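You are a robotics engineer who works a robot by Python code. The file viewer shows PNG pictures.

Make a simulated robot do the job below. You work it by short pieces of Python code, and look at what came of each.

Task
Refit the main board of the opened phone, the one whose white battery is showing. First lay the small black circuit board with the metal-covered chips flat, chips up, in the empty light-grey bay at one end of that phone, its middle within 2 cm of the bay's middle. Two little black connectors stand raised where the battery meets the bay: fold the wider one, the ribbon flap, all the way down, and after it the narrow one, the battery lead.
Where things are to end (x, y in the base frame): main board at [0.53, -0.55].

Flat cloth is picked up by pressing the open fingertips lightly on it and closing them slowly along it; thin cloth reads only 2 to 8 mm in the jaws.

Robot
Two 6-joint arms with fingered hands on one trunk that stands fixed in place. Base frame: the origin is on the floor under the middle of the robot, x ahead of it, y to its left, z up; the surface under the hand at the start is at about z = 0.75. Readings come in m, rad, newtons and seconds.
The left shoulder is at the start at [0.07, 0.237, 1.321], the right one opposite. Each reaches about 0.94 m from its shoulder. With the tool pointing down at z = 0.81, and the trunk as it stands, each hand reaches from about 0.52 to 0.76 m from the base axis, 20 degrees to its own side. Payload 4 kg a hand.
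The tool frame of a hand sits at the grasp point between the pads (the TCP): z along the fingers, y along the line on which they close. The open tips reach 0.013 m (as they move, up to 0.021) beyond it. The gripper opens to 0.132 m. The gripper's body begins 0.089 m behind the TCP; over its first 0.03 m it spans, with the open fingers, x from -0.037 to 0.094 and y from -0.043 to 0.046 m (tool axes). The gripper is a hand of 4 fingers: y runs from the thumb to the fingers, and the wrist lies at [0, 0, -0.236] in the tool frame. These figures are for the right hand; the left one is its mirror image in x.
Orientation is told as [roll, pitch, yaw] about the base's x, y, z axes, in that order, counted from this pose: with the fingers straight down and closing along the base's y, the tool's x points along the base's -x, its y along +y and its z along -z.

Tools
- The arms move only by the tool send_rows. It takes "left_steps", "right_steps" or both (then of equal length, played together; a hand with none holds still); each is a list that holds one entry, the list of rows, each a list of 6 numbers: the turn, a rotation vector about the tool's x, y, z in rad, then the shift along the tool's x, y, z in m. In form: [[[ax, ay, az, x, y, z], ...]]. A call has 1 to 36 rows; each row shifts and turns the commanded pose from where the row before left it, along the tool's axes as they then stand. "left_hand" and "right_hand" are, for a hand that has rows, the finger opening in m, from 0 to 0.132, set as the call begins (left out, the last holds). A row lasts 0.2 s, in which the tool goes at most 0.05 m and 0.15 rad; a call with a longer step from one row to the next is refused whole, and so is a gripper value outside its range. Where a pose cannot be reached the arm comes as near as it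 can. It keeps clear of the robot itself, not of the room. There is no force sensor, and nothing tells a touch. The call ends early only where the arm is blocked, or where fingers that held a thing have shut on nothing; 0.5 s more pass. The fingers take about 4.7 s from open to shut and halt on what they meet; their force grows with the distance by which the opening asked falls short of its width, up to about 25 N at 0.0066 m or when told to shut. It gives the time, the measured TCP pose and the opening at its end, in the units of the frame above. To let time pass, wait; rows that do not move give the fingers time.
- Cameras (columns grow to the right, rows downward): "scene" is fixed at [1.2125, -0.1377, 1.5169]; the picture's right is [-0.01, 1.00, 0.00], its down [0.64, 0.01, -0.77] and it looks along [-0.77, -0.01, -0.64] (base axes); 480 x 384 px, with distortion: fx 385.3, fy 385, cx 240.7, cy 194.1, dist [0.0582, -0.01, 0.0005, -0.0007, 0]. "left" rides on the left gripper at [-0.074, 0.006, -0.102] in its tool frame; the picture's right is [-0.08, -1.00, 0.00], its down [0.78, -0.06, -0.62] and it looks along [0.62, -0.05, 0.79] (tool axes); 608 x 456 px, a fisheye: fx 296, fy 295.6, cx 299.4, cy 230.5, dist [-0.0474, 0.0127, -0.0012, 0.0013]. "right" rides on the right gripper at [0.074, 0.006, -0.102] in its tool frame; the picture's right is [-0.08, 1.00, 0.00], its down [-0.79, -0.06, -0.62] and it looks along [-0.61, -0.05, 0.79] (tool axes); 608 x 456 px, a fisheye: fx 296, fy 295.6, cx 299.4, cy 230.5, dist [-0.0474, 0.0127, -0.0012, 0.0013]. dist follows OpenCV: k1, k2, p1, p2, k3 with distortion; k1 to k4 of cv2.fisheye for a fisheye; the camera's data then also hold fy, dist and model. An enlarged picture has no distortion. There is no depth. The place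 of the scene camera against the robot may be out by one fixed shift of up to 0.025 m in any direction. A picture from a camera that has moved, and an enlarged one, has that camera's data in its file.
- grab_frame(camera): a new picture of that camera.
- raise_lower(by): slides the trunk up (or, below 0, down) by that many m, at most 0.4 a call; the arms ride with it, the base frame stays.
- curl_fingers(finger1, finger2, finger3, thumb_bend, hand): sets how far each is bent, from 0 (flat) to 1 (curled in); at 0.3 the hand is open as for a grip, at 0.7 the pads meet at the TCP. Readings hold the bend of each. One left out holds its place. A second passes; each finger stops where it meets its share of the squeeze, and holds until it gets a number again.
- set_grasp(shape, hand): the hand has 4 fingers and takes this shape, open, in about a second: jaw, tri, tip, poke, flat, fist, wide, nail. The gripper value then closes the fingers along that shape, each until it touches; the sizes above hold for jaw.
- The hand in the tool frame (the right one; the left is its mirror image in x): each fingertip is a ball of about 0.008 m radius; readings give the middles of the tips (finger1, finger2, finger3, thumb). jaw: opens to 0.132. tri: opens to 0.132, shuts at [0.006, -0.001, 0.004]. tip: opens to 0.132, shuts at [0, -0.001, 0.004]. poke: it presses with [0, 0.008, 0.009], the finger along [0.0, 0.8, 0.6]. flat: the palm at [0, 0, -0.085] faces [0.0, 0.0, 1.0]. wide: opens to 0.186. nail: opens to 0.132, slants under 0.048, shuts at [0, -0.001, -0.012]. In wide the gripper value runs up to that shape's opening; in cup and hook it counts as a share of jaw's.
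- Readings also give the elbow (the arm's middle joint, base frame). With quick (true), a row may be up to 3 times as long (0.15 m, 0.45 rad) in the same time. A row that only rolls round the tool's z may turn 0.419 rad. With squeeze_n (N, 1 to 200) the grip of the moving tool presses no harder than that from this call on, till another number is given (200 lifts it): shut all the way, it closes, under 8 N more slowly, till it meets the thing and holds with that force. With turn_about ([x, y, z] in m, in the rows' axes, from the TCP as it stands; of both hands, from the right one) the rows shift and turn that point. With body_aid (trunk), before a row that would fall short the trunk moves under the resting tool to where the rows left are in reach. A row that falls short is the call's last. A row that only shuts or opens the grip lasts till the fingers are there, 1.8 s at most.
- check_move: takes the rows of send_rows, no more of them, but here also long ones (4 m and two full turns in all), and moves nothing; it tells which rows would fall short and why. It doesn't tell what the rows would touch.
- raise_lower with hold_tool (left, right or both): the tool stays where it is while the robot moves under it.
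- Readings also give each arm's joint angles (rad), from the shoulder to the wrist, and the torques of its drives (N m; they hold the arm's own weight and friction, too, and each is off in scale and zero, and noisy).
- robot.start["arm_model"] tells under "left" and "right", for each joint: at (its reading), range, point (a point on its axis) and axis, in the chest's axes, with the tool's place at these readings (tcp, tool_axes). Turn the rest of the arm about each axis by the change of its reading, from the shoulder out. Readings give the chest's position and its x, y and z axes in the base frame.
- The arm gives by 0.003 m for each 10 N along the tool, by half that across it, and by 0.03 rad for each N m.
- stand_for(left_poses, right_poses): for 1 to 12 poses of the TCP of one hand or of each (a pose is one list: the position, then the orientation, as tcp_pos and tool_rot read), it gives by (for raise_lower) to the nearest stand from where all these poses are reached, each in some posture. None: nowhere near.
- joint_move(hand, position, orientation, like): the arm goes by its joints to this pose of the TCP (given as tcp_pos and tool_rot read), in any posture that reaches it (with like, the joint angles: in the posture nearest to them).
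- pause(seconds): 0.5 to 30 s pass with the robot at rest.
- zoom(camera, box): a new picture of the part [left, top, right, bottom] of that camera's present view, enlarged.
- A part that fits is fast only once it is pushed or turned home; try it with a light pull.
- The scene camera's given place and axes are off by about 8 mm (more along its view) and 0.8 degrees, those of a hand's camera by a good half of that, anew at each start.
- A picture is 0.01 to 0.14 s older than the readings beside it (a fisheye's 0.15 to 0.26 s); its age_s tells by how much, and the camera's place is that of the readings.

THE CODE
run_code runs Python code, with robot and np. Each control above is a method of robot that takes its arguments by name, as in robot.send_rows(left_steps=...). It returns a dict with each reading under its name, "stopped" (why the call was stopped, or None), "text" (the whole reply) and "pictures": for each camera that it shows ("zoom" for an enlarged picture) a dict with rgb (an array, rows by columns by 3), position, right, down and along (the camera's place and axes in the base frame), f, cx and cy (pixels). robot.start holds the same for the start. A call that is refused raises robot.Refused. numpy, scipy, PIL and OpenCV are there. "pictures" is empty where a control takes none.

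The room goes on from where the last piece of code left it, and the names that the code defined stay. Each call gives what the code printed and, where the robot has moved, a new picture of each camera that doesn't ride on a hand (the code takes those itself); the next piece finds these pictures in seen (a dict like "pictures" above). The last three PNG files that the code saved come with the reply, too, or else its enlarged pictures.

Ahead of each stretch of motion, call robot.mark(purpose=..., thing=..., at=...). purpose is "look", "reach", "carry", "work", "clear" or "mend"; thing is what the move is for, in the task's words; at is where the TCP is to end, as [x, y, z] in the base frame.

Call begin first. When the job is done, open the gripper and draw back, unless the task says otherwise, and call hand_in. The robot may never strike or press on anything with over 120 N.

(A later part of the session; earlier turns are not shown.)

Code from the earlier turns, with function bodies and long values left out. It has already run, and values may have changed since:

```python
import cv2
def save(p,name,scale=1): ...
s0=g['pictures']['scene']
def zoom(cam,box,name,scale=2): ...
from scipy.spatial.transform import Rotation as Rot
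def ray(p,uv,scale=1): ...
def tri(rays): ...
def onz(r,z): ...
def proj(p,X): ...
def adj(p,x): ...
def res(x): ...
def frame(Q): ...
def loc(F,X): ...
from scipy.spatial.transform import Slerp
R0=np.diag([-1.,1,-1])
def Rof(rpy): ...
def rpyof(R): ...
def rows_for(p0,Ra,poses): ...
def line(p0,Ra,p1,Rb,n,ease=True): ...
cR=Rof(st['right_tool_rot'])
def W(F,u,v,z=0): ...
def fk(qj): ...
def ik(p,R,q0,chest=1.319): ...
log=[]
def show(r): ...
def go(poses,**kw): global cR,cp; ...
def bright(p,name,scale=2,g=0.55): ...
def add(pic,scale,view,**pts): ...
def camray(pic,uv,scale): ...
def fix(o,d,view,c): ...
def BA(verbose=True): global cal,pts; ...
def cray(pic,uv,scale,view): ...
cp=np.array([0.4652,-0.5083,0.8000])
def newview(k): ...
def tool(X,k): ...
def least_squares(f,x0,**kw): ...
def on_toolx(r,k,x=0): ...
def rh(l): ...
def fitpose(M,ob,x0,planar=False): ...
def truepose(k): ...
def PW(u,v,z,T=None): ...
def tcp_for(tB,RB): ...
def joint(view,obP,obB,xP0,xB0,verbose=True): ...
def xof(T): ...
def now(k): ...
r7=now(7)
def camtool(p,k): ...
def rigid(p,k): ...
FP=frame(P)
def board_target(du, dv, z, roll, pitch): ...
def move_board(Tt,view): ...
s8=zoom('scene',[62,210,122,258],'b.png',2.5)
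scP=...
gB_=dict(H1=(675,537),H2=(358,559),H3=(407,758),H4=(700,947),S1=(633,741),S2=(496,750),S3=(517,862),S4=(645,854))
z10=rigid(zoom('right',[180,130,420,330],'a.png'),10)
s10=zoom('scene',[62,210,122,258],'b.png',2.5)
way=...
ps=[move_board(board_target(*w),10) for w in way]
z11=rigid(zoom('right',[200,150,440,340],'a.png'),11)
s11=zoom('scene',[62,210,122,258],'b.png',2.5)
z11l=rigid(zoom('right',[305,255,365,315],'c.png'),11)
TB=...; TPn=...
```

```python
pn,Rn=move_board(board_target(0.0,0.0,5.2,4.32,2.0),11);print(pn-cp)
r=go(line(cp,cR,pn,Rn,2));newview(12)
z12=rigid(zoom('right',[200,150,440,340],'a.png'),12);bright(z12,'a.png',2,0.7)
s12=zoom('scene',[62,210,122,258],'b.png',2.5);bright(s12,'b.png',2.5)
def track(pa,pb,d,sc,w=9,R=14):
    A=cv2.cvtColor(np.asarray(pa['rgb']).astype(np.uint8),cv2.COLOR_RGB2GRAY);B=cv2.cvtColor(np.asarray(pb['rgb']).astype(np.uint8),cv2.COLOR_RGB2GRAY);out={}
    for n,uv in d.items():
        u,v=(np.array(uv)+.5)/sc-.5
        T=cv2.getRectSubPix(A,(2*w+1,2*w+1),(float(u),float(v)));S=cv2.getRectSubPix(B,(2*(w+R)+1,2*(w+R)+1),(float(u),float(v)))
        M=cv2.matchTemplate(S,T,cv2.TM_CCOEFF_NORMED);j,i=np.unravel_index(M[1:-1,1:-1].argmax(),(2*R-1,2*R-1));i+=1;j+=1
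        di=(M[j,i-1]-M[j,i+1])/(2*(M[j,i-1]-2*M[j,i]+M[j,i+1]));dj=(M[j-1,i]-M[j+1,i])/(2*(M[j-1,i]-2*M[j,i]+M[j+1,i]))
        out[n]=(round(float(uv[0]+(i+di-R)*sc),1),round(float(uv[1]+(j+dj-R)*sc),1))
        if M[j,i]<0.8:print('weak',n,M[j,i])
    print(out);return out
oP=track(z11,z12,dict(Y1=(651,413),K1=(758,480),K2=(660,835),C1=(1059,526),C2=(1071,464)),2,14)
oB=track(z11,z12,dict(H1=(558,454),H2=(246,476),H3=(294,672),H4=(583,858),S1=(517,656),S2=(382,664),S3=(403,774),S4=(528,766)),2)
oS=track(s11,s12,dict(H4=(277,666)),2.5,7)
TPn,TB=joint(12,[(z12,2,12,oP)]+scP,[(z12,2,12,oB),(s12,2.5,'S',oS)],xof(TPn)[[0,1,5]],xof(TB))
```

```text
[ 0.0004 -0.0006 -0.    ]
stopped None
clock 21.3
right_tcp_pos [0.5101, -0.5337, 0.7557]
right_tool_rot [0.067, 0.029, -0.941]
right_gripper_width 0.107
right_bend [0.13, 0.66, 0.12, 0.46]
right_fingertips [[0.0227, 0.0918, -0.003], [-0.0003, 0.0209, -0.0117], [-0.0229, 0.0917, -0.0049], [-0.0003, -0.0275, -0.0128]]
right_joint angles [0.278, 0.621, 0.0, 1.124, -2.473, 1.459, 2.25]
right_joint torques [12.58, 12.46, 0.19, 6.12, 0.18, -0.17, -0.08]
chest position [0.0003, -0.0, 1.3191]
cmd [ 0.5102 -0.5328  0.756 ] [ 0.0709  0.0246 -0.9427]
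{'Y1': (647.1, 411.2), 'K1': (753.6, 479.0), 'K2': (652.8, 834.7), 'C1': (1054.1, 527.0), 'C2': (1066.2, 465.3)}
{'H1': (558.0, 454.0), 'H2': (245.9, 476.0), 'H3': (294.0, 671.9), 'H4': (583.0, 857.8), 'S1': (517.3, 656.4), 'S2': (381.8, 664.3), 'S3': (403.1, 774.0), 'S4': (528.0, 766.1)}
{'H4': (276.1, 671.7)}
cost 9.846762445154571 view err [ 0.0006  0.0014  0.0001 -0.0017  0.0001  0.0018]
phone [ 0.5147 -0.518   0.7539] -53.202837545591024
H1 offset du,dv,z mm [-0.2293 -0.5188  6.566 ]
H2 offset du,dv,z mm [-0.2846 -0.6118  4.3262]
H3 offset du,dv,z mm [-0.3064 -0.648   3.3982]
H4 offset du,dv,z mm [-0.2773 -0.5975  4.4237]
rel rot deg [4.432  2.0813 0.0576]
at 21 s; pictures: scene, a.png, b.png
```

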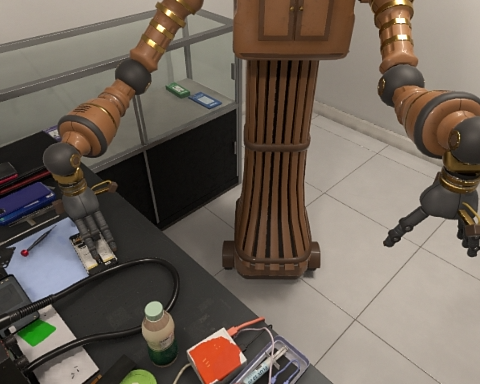

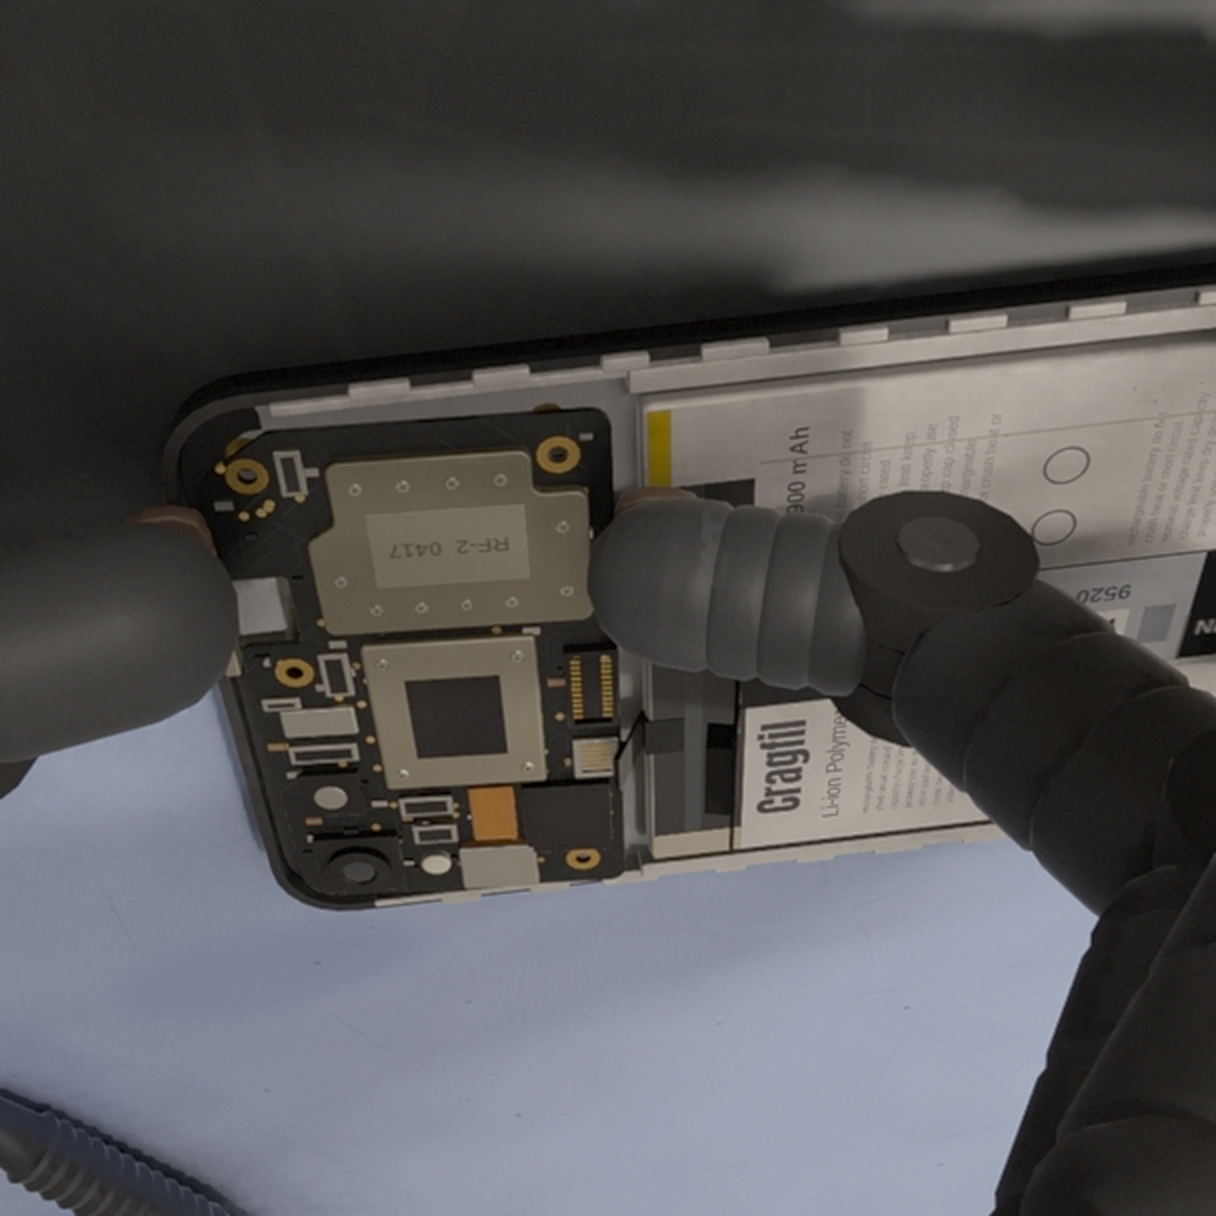

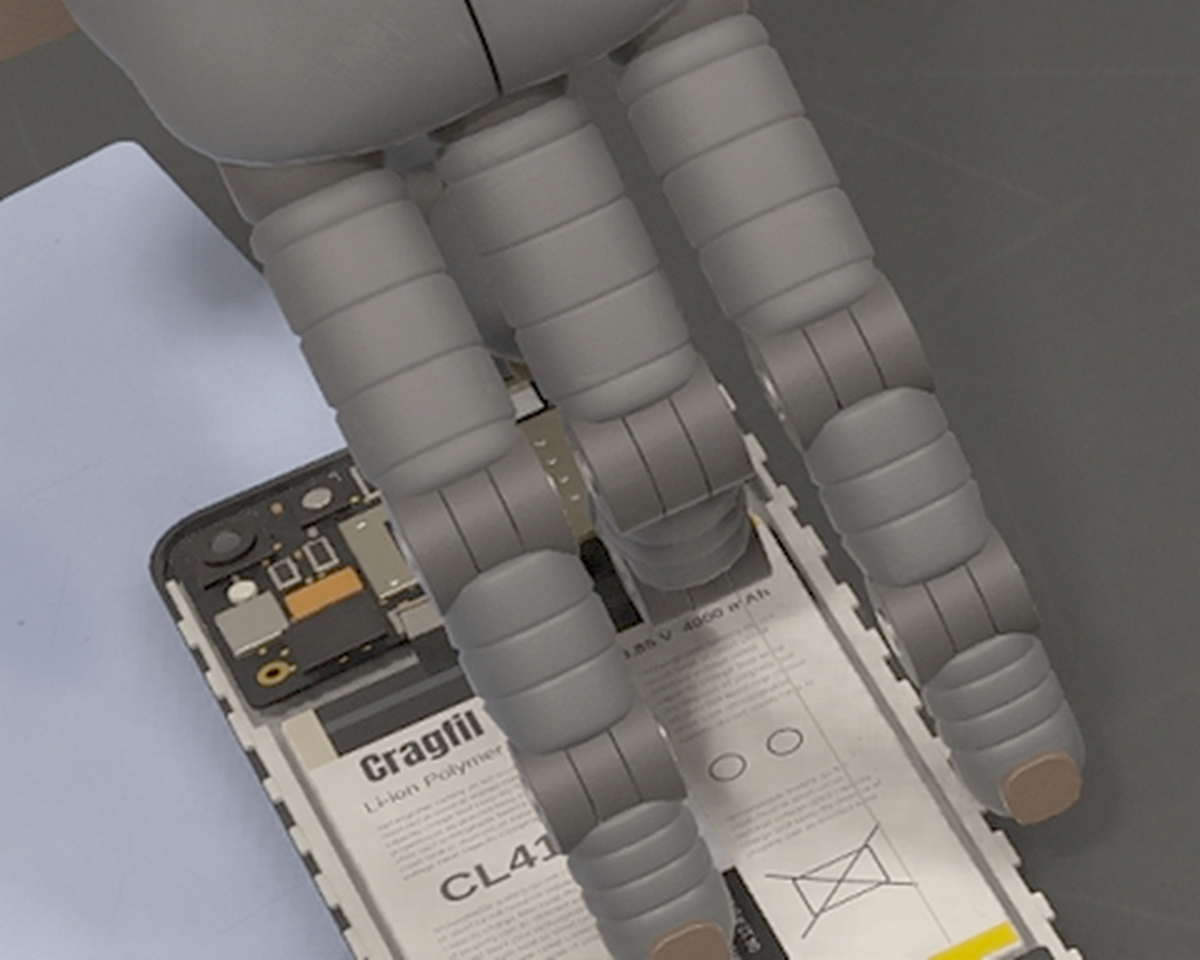

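```python
print(log[-1]['right_shape'])
robot.mark(purpose='clear',thing='main board',at=[float(cp[0]),float(cp[1]),0.80])
r=go([(cp+[0,0,0.0002],cR),(cp+[0,0,0.0004],cR)],right_hand=0.043);newview(13);print(r['right_shape'])
z13=rigid(zoom('right',[200,150,440,340],'a.png'),13);bright(z13,'a.png',2,0.7)
s13=zoom('scene',[62,210,122,258],'b.png',2.5);bright(s13,'b.png',2.5)
```

```text
fingers
stopped None
clock 22.8
right_tcp_pos [0.5111, -0.5323, 0.7573]
right_tool_rot [0.067, 0.029, -0.941]
right_gripper_width 0.0415
right_bend [0.03, 0.61, 0.02, 0.42]
right_fingertips [[0.0233, 0.1004, -0.0101], [-0.0002, 0.03, -0.0102], [-0.0231, 0.1, -0.0108], [0.0001, -0.0306, -0.0119]]
right_joint angles [0.276, 0.621, 0.0, 1.127, -2.473, 1.463, 2.253]
right_joint torques [11.96, 12.46, -0.16, 6.21, 0.29, -0.03, -0.03]
chest position [0.0003, -0.0, 1.3191]
cmd [ 0.5102 -0.5328  0.7564] [ 0.0709  0.0246 -0.9427]
nail
at 23 s; pictures: scene, a.png, b.png
```

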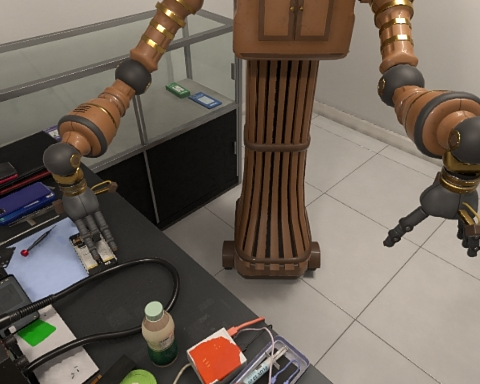

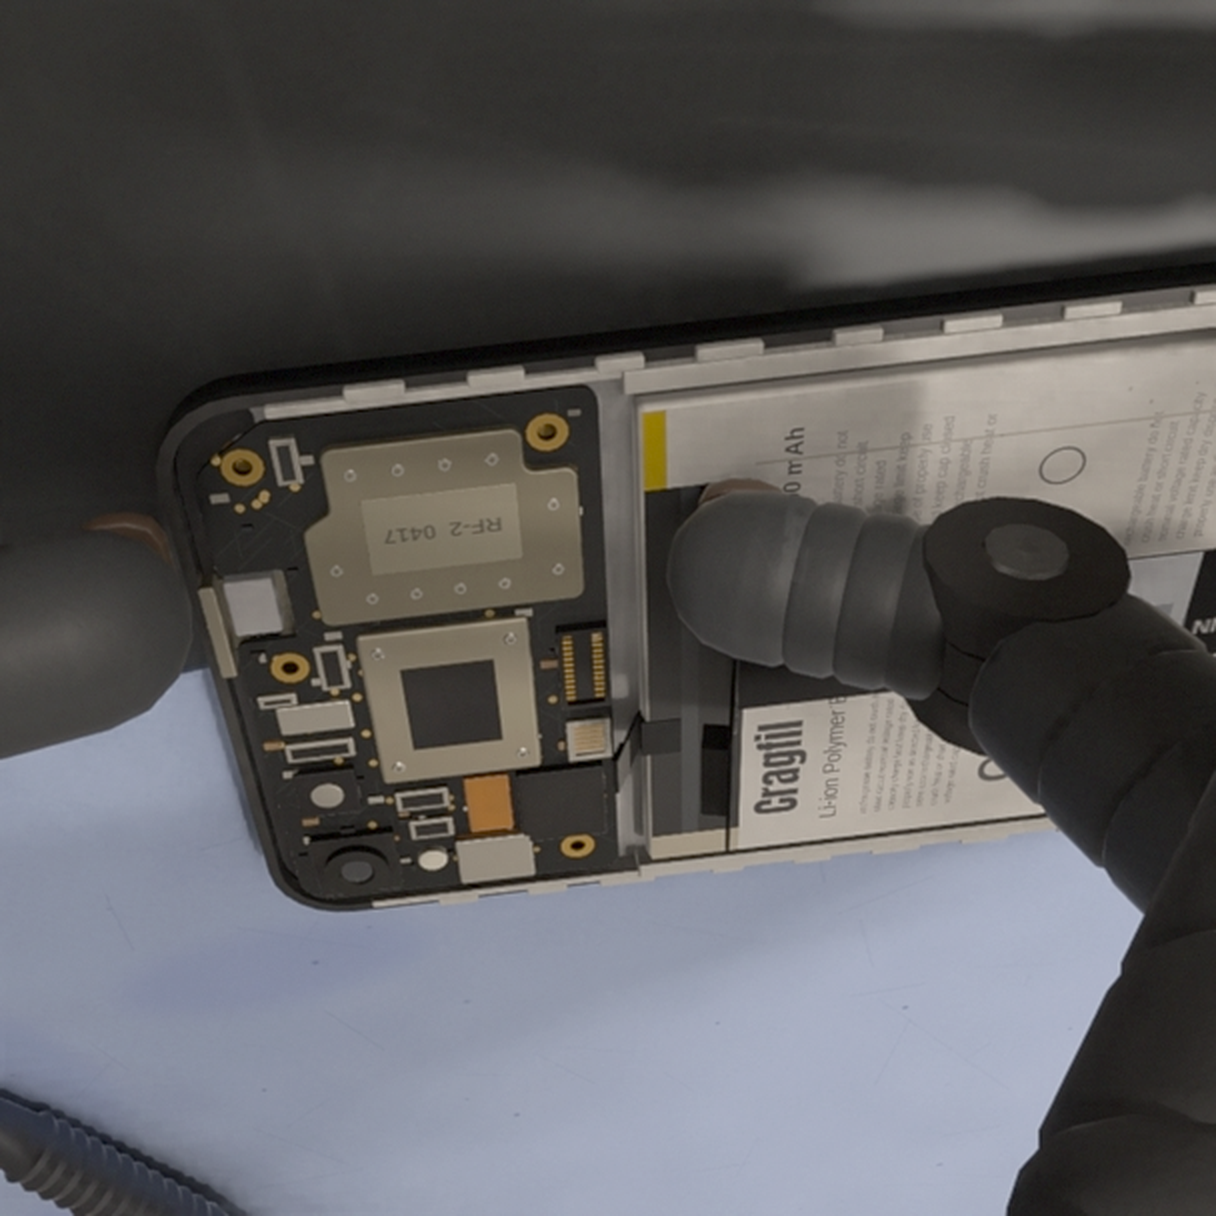

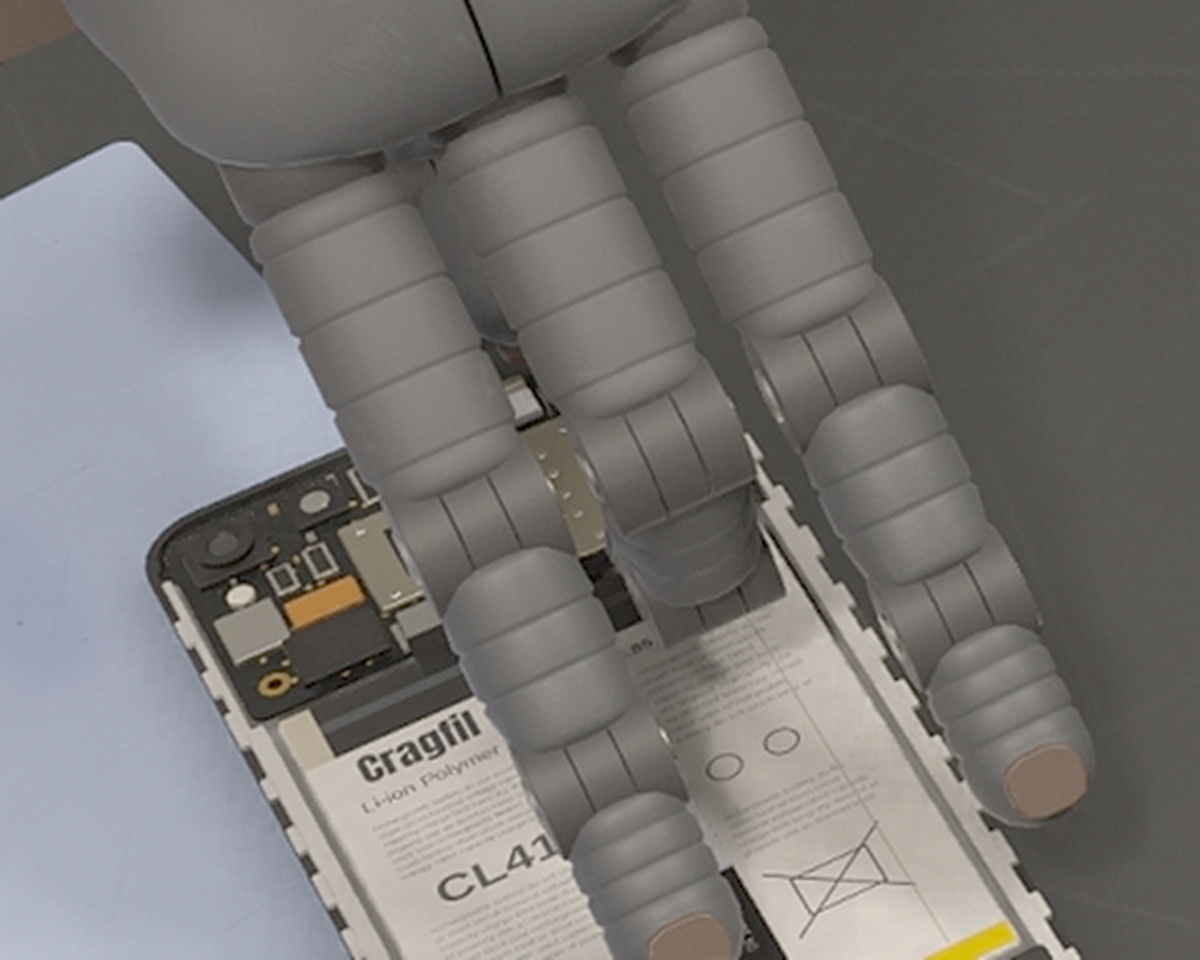

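```python
oP=track(z12,z13,{k:oP[k] for k in('Y1','K2','C2')},2,14)
oS=track(s8,s13,dict(C1=(727,767),C2=(784,741)),2.5,11)
TPn,TB=joint(13,[(z13,2,13,oP),(s13,2.5,'S',oS)],[(z13,2,13,dict(H1=(547,431),H2=(242,467),H3=(290,667),H4=(577,845),S1=(511,638),S2=(378,654),S3=(399,766),S4=(523,751))),(s13,2.5,'S',dict(H4=(275,684)))],xof(TPn)[[0,1,5]],xof(TB))
def poly(pts_,n=30):
    a=np.array(pts_,float);return np.concatenate([np.linspace(a[i],a[i+1],n) for i in range(len(a)-1)])
hs=[cray(s0,uv,2.5,'S') for uv in poly([(130,748),(200,710),(260,682),(320,660),(370,651),(410,656),(436,680)],12)]
for uv in[(1135,250),(1110,340),(1090,470),(1076,600),(1066,720)]:
    rr=cray(r7,uv,2,7);X,e=min((tri([rr,h]) for h in hs),key=lambda t:t[1][0]);print('hose',(TPn[1].T@(X-TPn[0]))*[1000,-1000,1000],e[0])
nail=np.array([0,0.027,-0.001])
p,R=truepose(13);print('nail now',(TPn[1].T@(p+R@nail-TPn[0]))*[1000,-1000,1000],p-cp)
```

```text
{'Y1': (642.9, 412.1), 'K2': (650.5, 835.3), 'C2': (1062.1, 465.4)}
{'C1': (724.1, 766.3), 'C2': (781.4, 740.1)}
cost 6.231885223873082 view err [-0.0004  0.0001 -0.0011 -0.001   0.0007  0.0006]
phone [ 0.5145 -0.5183  0.7539] -53.29326795694081
H1 offset du,dv,z mm [ 0.13   -0.2993  1.8826]
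H2 offset du,dv,z mm [ 0.2362 -0.2995  1.9486]
H3 offset du,dv,z mm [ 0.2364 -0.3927  2.0354]
H4 offset du,dv,z mm [ 0.1301 -0.5148  2.0833]
rel rot deg [-0.1302 -0.1949  0.2098]
hose [ -38.5831 -149.5039    4.4514] 0.0005127504996283711
hose [ -10.6725 -144.1262    7.9952] 0.0001863504434351809
hose [  31.3847 -146.659    17.7507] 7.467237610491893e-05
hose [  82.0763 -159.3693   33.316 ] 0.000937579525596442
hose [ 141.7939 -182.8262   57.2722] 0.00014738222848070782
nail now [  9.2367 -15.4693   5.0185] [ 0.0005  0.0006 -0.0002]
at 23 s; pictures: none, as the robot has not moved
```

```python
Rf=TPn[1]@Rot.from_euler('x',np.radians(3)).as_matrix()@R0
def nail_pose(u,v,z): return PW(u,v,z)-Rf@nail-np.array([0.0003,0.0003,0]),Rf
def PL(X): return (TPn[1].T@(X-TPn[0]))*[1000,-1000,1000]
way=[(9.3,-16.5,8),(9.6,-19.5,12),(11.5,-23,15.5),(16.5,-25,17.5),(23,-25,18),(27,-23.5,18),(28,-22,18)]
sl=Slerp([0,1],Rot.from_matrix([cR,Rf]))
ps=[(nail_pose(*w)[0],sl(min(1,(i+1)/5)).as_matrix()) for i,w in enumerate(way)]
robot.mark(purpose='reach',thing='ribbon flap',at=[float(v) for v in ps[-1][0]])
r=go(ps)
arc=[]
for al,rad in zip([88,74,61,49,37,26,17,10,5,2],[14,14.2,14.5,14.8,15,15.2,15.4,15.5,15.5,15.5]):
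    a_=np.radians(al);arc.append((28,-19.05+rad*np.cos(a_),4.3+rad*np.sin(a_)))
ps=[nail_pose(*w) for w in arc]
robot.mark(purpose='work',thing='ribbon flap',at=[float(v) for v in ps[-1][0]])
r=go(ps);newview(14)
z14=rigid(zoom('right',[230,140,440,310],'a.png'),14);bright(z14,'a.png',2,0.7)
s14=zoom('scene',[62,210,122,258],'b.png',2.5);bright(s14,'b.png',2.5)
```

```text
stopped None
clock 24.4
right_tcp_pos [0.5276, -0.5427, 0.7689]
right_tool_rot [0.048, 0.003, -0.931]
right_gripper_width 0.0415
right_bend [0.04, 0.61, 0.02, 0.42]
right_fingertips [[0.0229, 0.0997, -0.0087], [-0.0002, 0.03, -0.0102], [-0.0231, 0.1, -0.0108], [0.0001, -0.0306, -0.0119]]
right_joint angles [0.337, 0.614, 0.0, 1.089, -2.525, 1.48, 2.229]
right_joint torques [13.03, 12.57, -0.12, 6.28, 0.25, -0.04, -0.03]
chest position [0.0003, -0.0001, 1.3191]
cmd [ 0.527  -0.544   0.7695] [ 0.0524  0.     -0.9301]
stopped None
clock 26.6
right_tcp_pos [0.513, -0.5553, 0.7562]
right_tool_rot [0.048, 0.004, -0.933]
right_gripper_width 0.0415
right_bend [0.04, 0.61, 0.02, 0.42]
right_fingertips [[0.0229, 0.0997, -0.0087], [0.0002, 0.0298, -0.0113], [-0.0231, 0.1, -0.0108], [0.0001, -0.0306, -0.0119]]
right_joint angles [0.304, 0.634, 0.0, 1.072, -2.498, 1.442, 2.211]
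right_joint torques [12.96, 12.49, -0.03, 5.97, 0.13, -0.11, -0.11]
chest position [0.0003, -0.0, 1.3191]
cmd [ 0.5122 -0.555   0.7563] [ 0.0524 -0.     -0.9301]
at 28 s; pictures: scene, a.png, b.png
```

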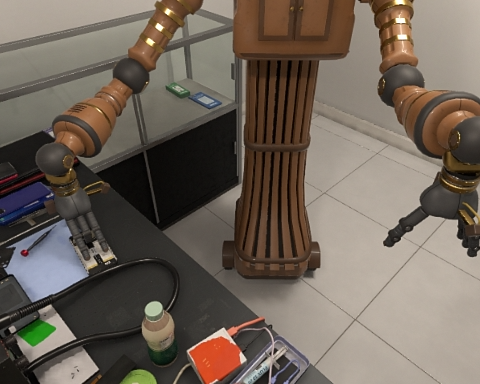

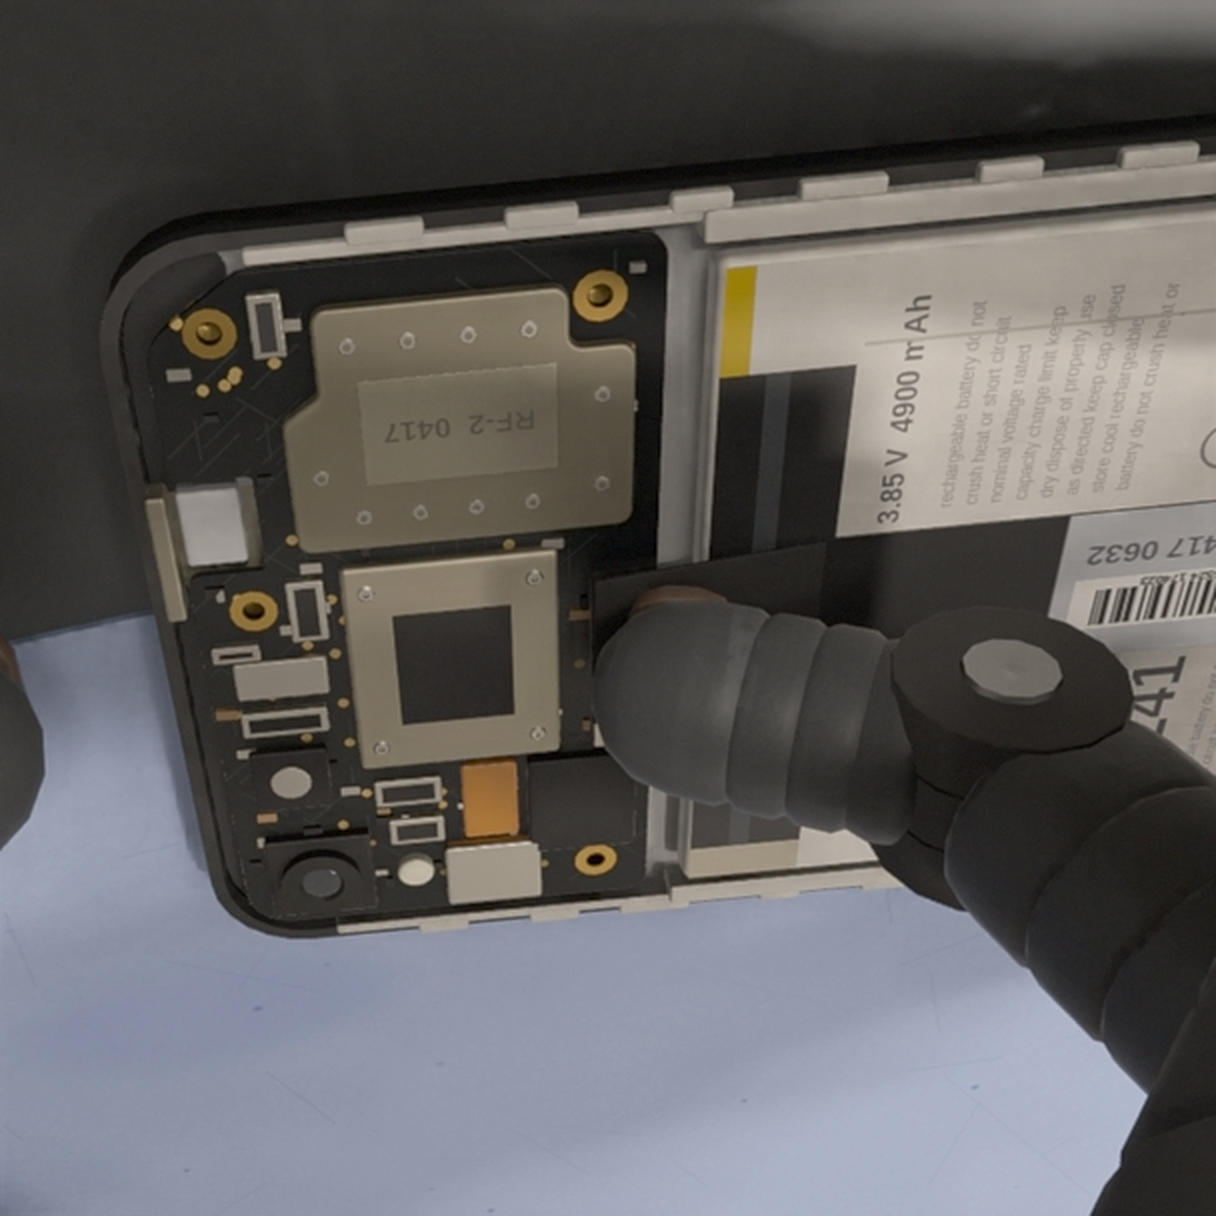

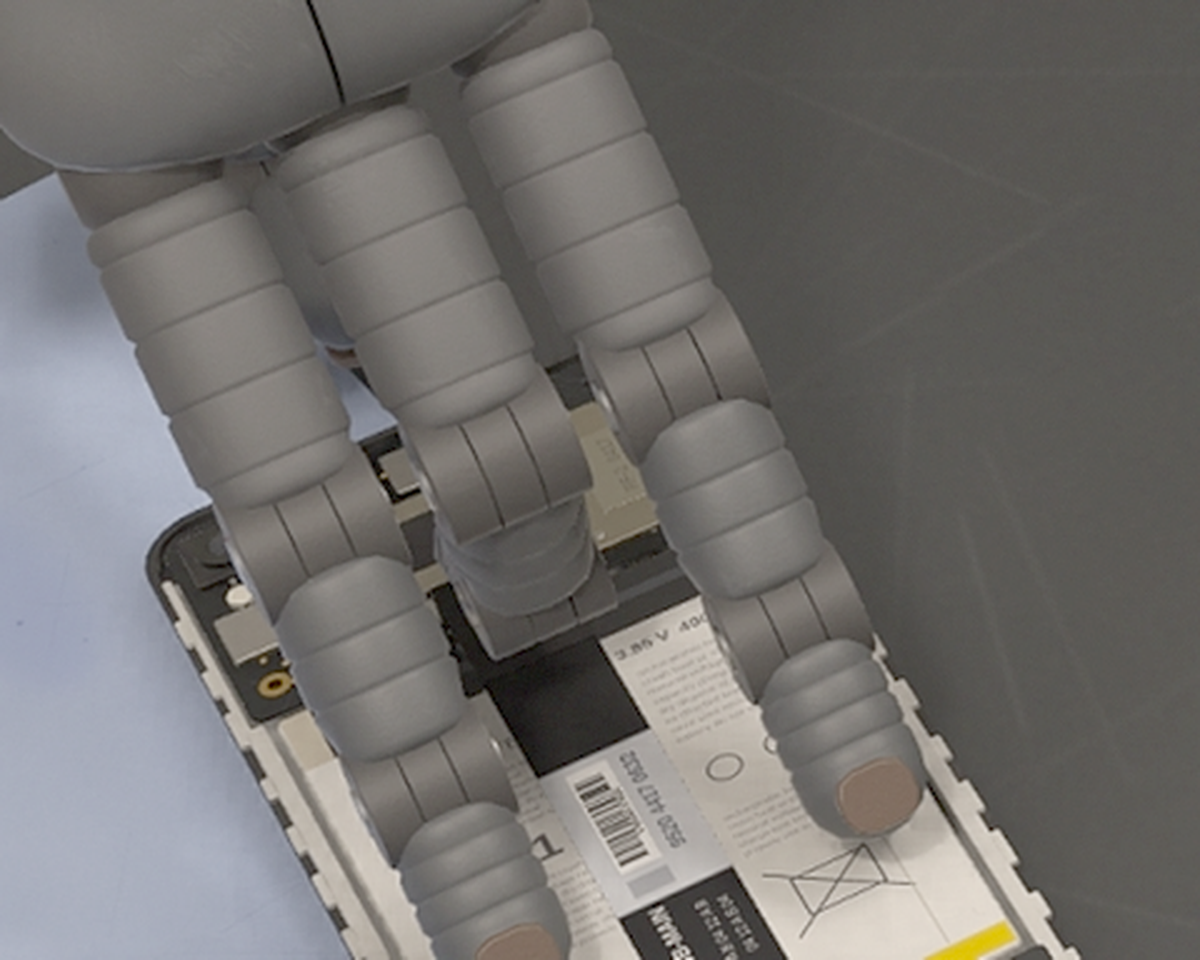

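```python
oS=track(s13,s14,dict(C1=oS['C1']),2.5,11)
sc13=[(s13,2.5,'S',dict(C1=(724.1,766.3),C2=(781.4,740.1))),(s14,2.5,'S',dict(B1=(648,729),B2=(538,779)))]
TPn,TB=joint(14,[(z14,2,14,dict(Y1=(724,268),K1=(857,365),K2=(689,846),B1=(1070,515)))]+sc13,[(z14,2,14,dict(H1=(600,295),H2=(209,333),H3=(254,610),H4=(595,859),S1=(535,577),S2=(366,593),S3=(382,748),S4=(538,733))),(s14,2.5,'S',dict(H4=(275,684)))],xof(TPn)[[0,1,5]],xof(TB))
def on_u(r,u):
    o,d=r;n=TPn[1][:,0];return PL(o+d*((PW(u,0,0)-o)@n)/(d@n))
for uv in[(1070,515),(840,537),(826,543),(710,559),(594,577)]: print(uv,on_u(cray(z14,uv,2,14),22.6))
p,R=truepose(14);print('nail',PL(p+R@nail))
z14l=rigid(zoom('right',[320,215,390,265],'a.png'),14);bright(z14l,'a.png',2,0.5)
```

```text
weak C1 0.5614505
{'C1': (724.8, 766.1)}
cost 10.653927464839093 view err [-0.0003  0.0004  0.0009 -0.0015 -0.0012  0.0004]
phone [ 0.5146 -0.5185  0.7539] -53.10998226508649
H1 offset du,dv,z mm [ 0.0696 -0.4855  1.9822]
H2 offset du,dv,z mm [ 0.061  -0.4862  1.8503]
H3 offset du,dv,z mm [ 0.0613 -0.4787  1.9288]
H4 offset du,dv,z mm [ 0.0701 -0.4679  2.164 ]
rel rot deg [ 0.261  -0.1764 -0.0182]
(1070, 515) [ 22.6    -38.7354   3.981 ]
(840, 537) [ 22.6    -19.9406   3.8623]
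(826, 543) [ 22.6    -18.606    4.5093]
(710, 559) [22.6    -8.9949  5.133 ]
(594, 577) [22.6     0.5884  6.0265]
nail [28.1473 -3.565   5.4691]
at 30 s; pictures: a.png
```

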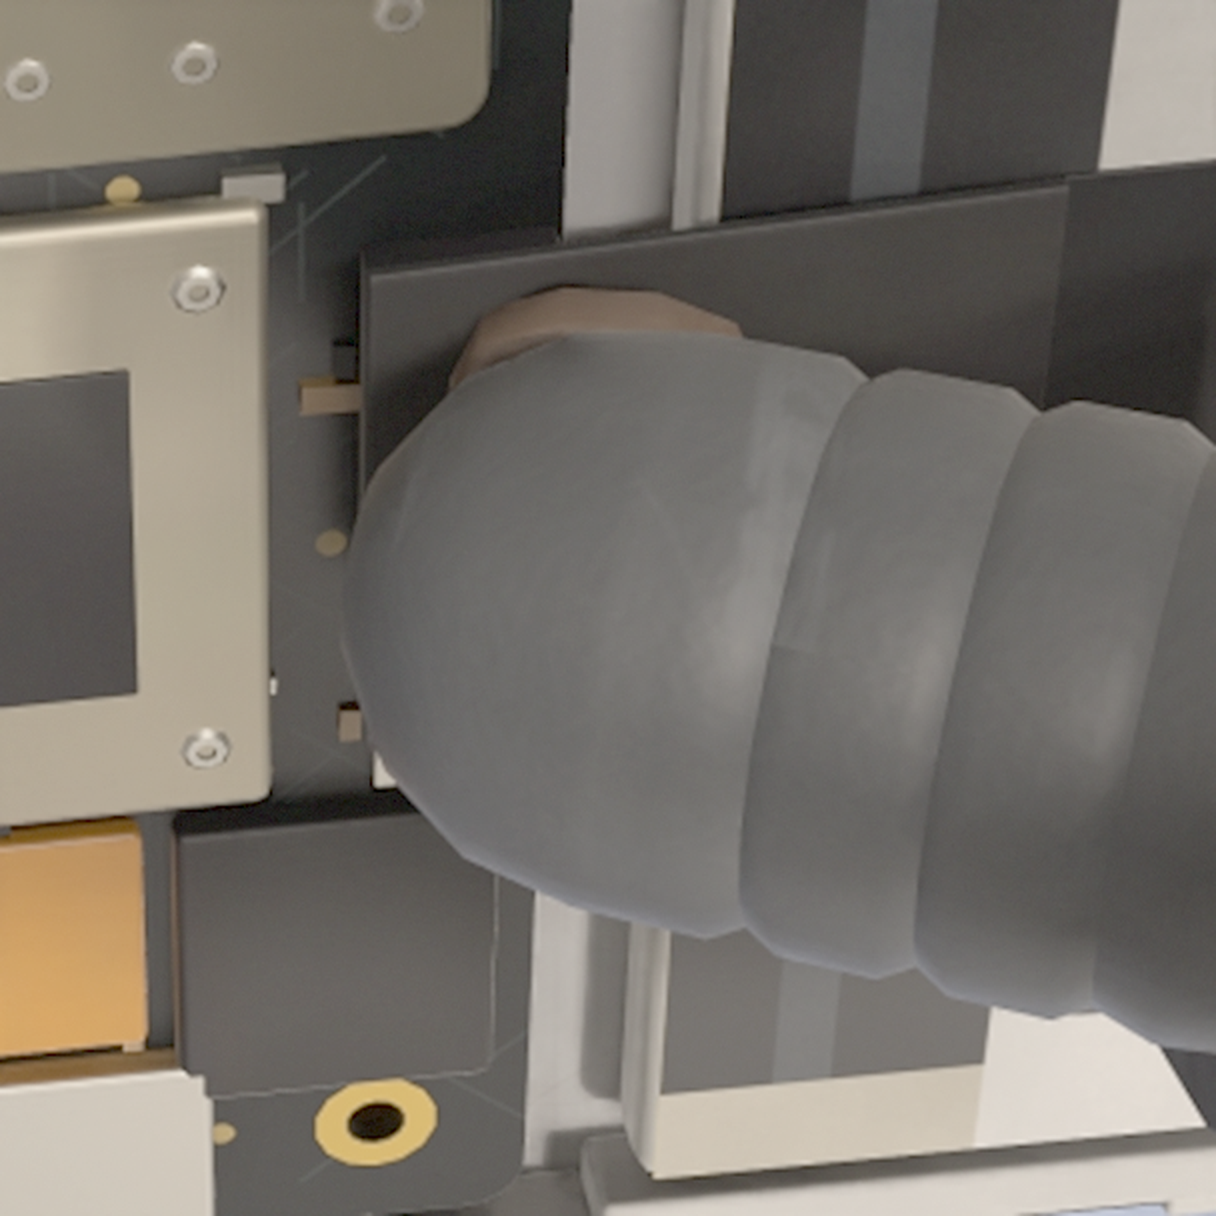

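```python
r=go(line(cp,cR,cp+[0,0,-0.0027],cR,4));newview(15)
z15=rigid(zoom('right',[230,140,440,310],'a.png'),15);bright(z15,'a.png',2,0.7)
z15l=rigid(zoom('right',[320,215,390,265],'b.png'),15);bright(z15l,'b.png',2,0.5)
```

```text
stopped None
clock 33.0
right_tcp_pos [0.5138, -0.5547, 0.7543]
right_tool_rot [0.048, 0.002, -0.932]
right_gripper_width 0.0419
right_bend [0.04, 0.61, 0.02, 0.42]
right_fingertips [[0.0229, 0.0997, -0.0087], [-0.0004, 0.0286, -0.0103], [-0.0231, 0.1, -0.0108], [0.0001, -0.0306, -0.0119]]
right_joint angles [0.305, 0.632, 0.0, 1.065, -2.499, 1.435, 2.206]
right_joint torques [12.28, 12.25, -0.38, 5.61, 0.07, -0.04, -0.08]
chest position [0.0, 0.0002, 1.3192]
cmd [ 0.5122 -0.555   0.7536] [ 0.0524  0.     -0.9301]
at 33 s; pictures: scene, a.png, b.png
```

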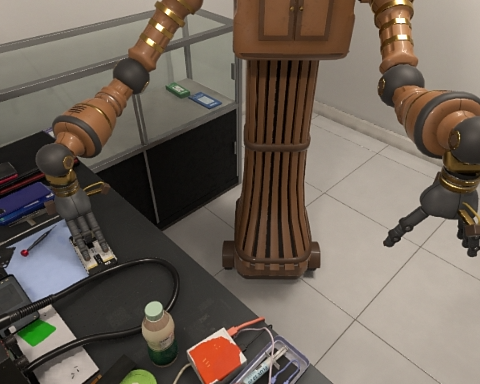

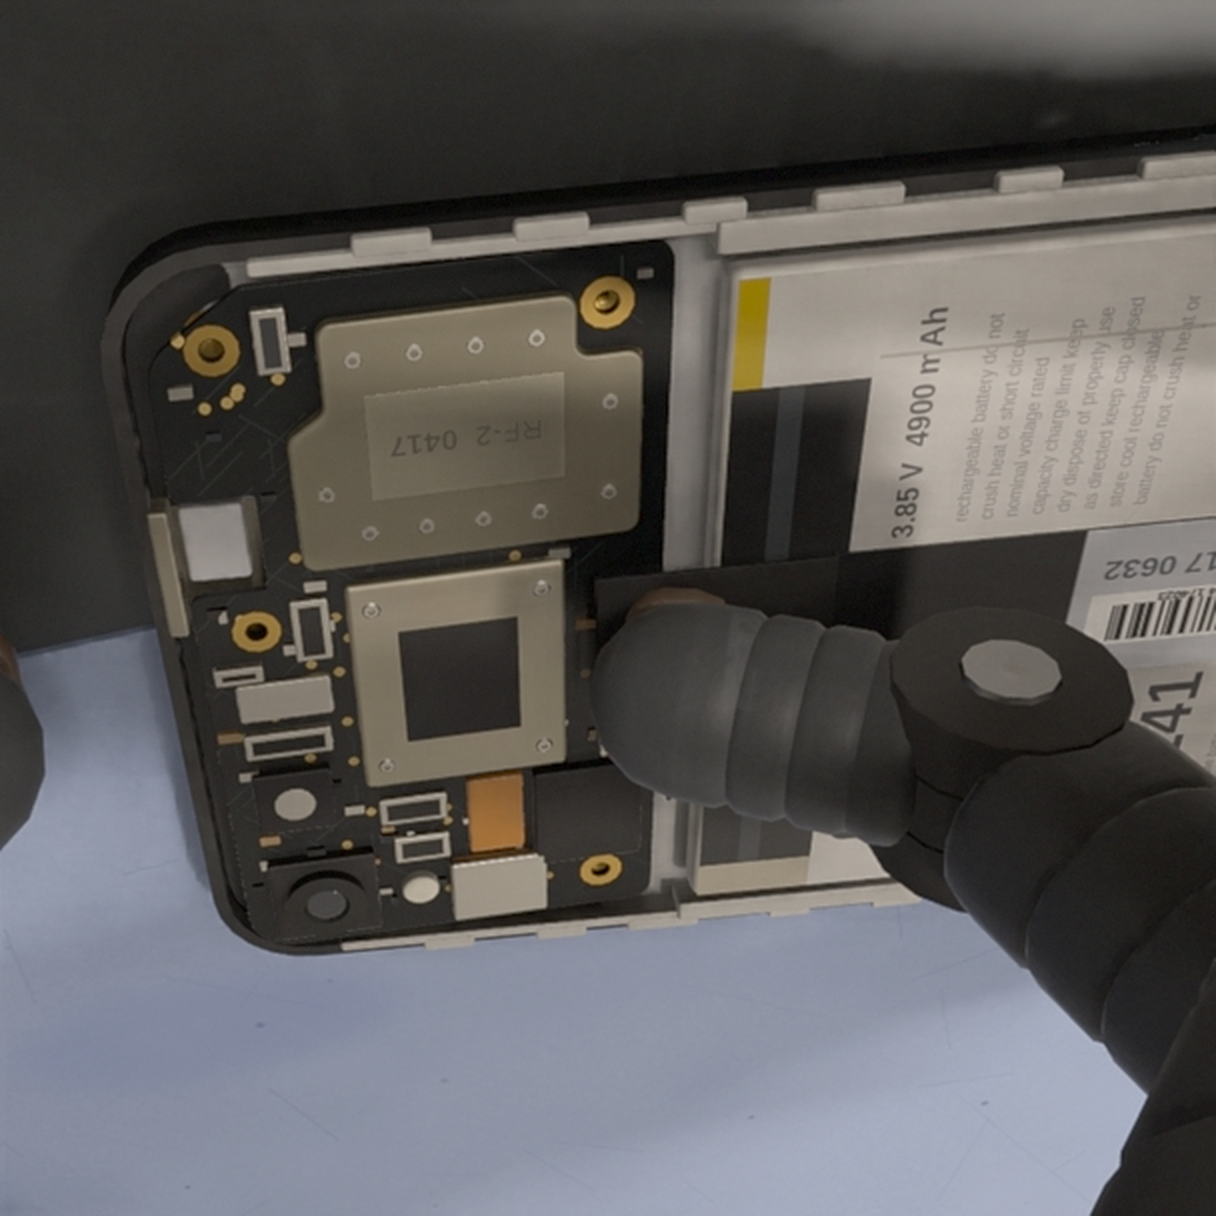

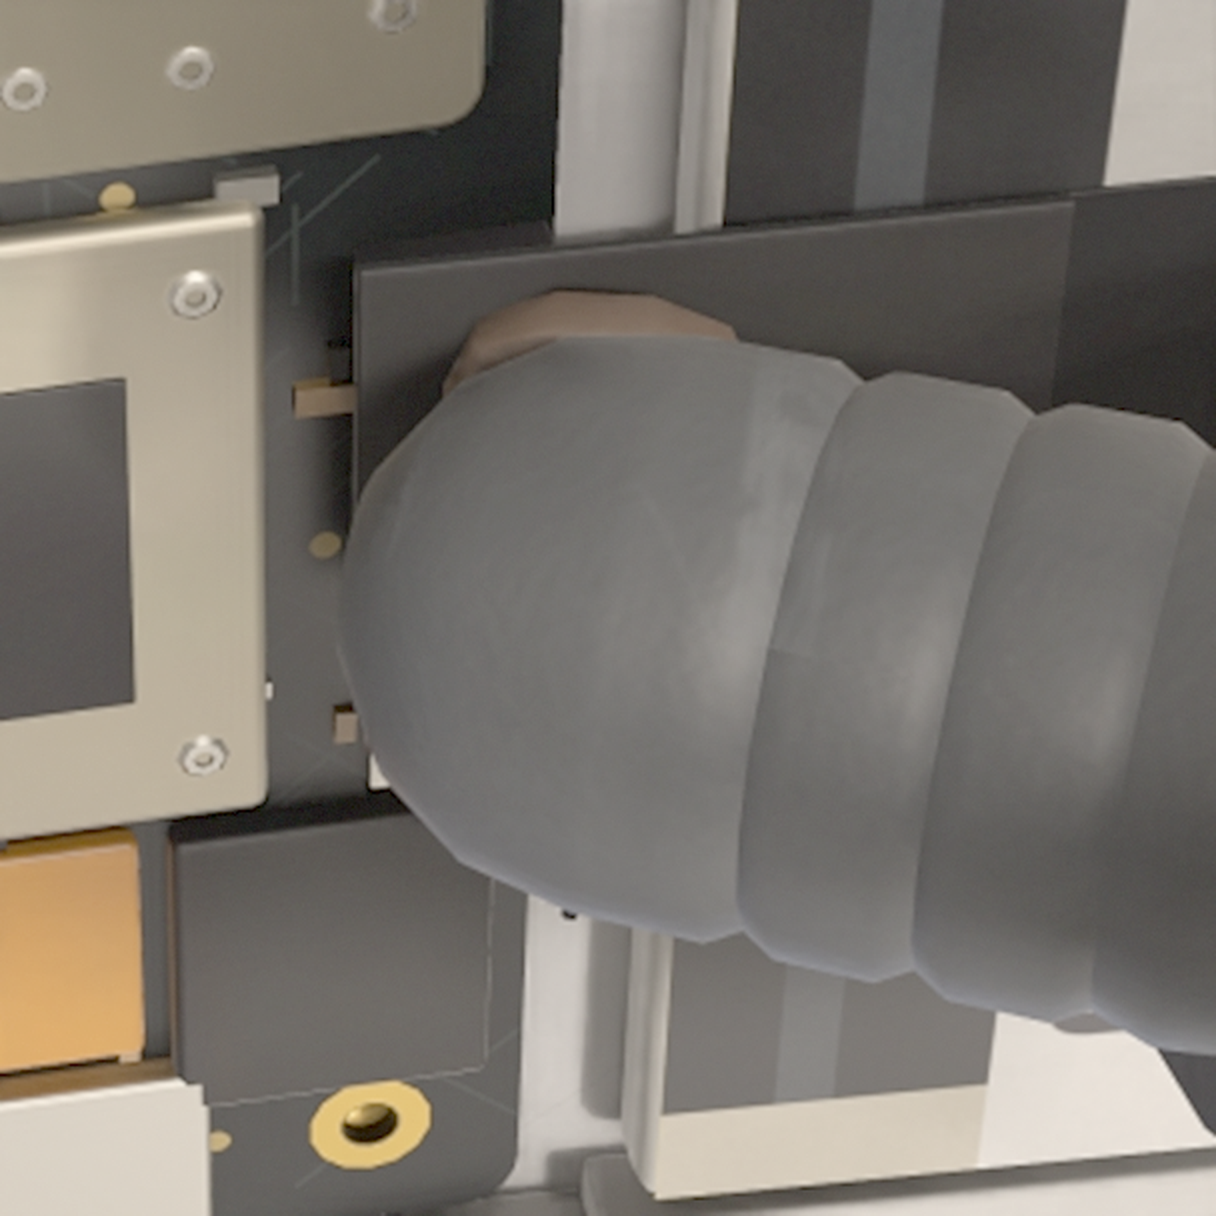

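```python
s15=zoom('scene',[62,210,122,258],'b.png',2.5);bright(s15,'b.png',2.5)
oSP=track(s14,s15,dict(B1=(648,729),B2=(538,779),C1=(724.1,766.3)),2.5,9)
oSB=track(s14,s15,dict(H4=(275,684)),2.5,6)
TPn,TB=joint(15,[(z15,2,15,dict(Y1=(738,280),K1=(872,377),K2=(698,866),B1=(1086,532))),(s15,2.5,'S',oSP)],[(z15,2,15,dict(H1=(607,302),H2=(211,350),H3=(257,631),H4=(601,869),S1=(542,587),S2=(371,610),S3=(387,765),S4=(545,745))),(s15,2.5,'S',oSB)],xof(TPn)[[0,1,5]],xof(TB))
for uv in[(1086,532),(850,552),(838,556),(721,567),(596,579)]: print(uv,on_u(cray(z15,uv,2,15),22.6))
for uv in[(1210,180),(1075,203),(720,234),(358,267)]: print(uv,on_u(cray(z15l,uv,2,15),22.6))
p,R=truepose(15);print('nail',PL(p+R@nail))
```

```text
{'B1': (647.7, 729.4), 'B2': (537.5, 779.3), 'C1': (724.0, 766.6)}
{'H4': (275.7, 688.2)}
cost 11.378584189750596 view err [-0.0011 -0.0005  0.0003 -0.0005 -0.      0.0001]
phone [ 0.5147 -0.5184  0.7539] -53.20147516680951
H1 offset du,dv,z mm [ 0.0378 -0.3635  1.0573]
H2 offset du,dv,z mm [ 0.114  -0.3949  2.4862]
H3 offset du,dv,z mm [ 0.1142 -0.4594  2.5752]
H4 offset du,dv,z mm [ 0.0381 -0.5158  1.2607]
rel rot deg [-2.8246 -0.1972  0.1599]
(1086, 532) [ 22.6    -38.5959   4.1158]
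(850, 552) [ 22.6    -19.7287   3.7154]
(838, 556) [ 22.6    -18.6464   4.1021]
(721, 567) [22.6    -9.2436  4.0517]
(596, 579) [22.6     0.8149  4.0317]
(1210, 180) [ 22.6    -22.548    3.8696]
(1075, 203) [ 22.6    -18.7262   4.3254]
(720, 234) [22.6    -9.0976  4.1643]
(358, 267) [22.6     0.7527  4.0638]
nail [28.3071 -3.2816  2.9408]
at 33 s; pictures: b.png
```

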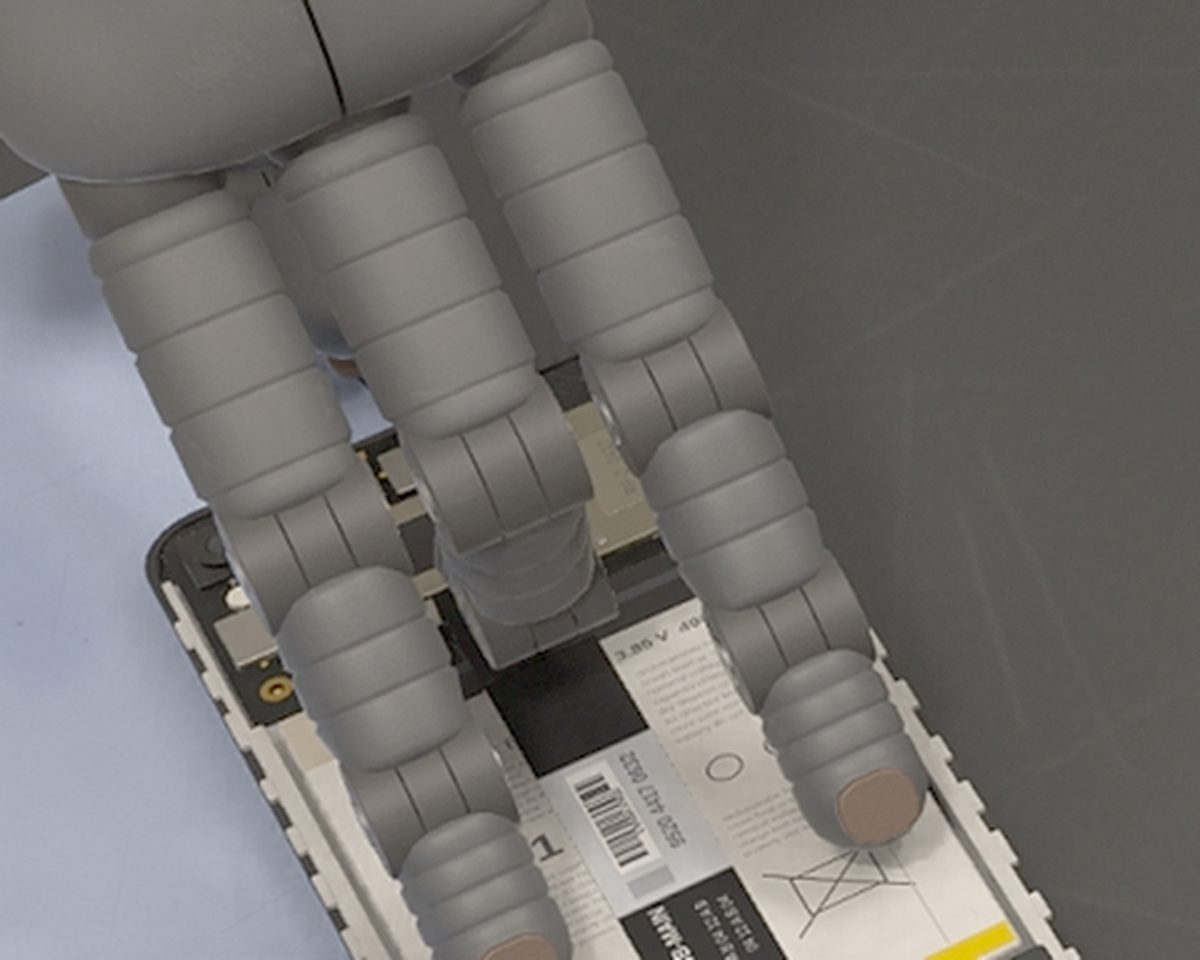

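```python
way=[(28,-3.7,4.5),(28,-5.5,7.8),(29.5,-8.5,10),(34,-10,10.5),(39.5,-10,10.3),(43,-9,9.8),(43.8,-7.8,9.2)]
ps=[nail_pose(*w) for w in way]
robot.mark(purpose='reach',thing='battery lead',at=[float(v) for v in ps[-1][0]])
r=go(ps);newview(16)
z16=rigid(zoom('right',[220,110,430,280],'a.png'),16);bright(z16,'a.png',2,0.7)
z16l=rigid(zoom('right',[310,185,390,245],'b.png'),16);bright(z16l,'b.png',2,0.5)
s16=zoom('scene',[62,210,122,258],'c.png',2.5);bright(s16,'c.png',2.5)
```

```text
stopped None
clock 34.5
right_tcp_pos [0.5254, -0.5643, 0.761]
right_tool_rot [0.048, 0.002, -0.932]
right_gripper_width 0.0419
right_bend [0.04, 0.61, 0.02, 0.42]
right_fingertips [[0.0229, 0.0997, -0.0087], [-0.0001, 0.0299, -0.011], [-0.0231, 0.1, -0.0108], [0.0001, -0.0306, -0.0119]]
right_joint angles [0.37, 0.627, 0.0, 0.991, -2.519, 1.436, 2.169]
right_joint torques [13.18, 13.05, -0.16, 6.66, 0.18, -0.07, -0.07]
chest position [0.0003, -0.0001, 1.3191]
cmd [ 0.5253 -0.5652  0.7607] [ 0.0524 -0.     -0.9301]
at 35 s; pictures: scene, a.png, b.png, c.png
```

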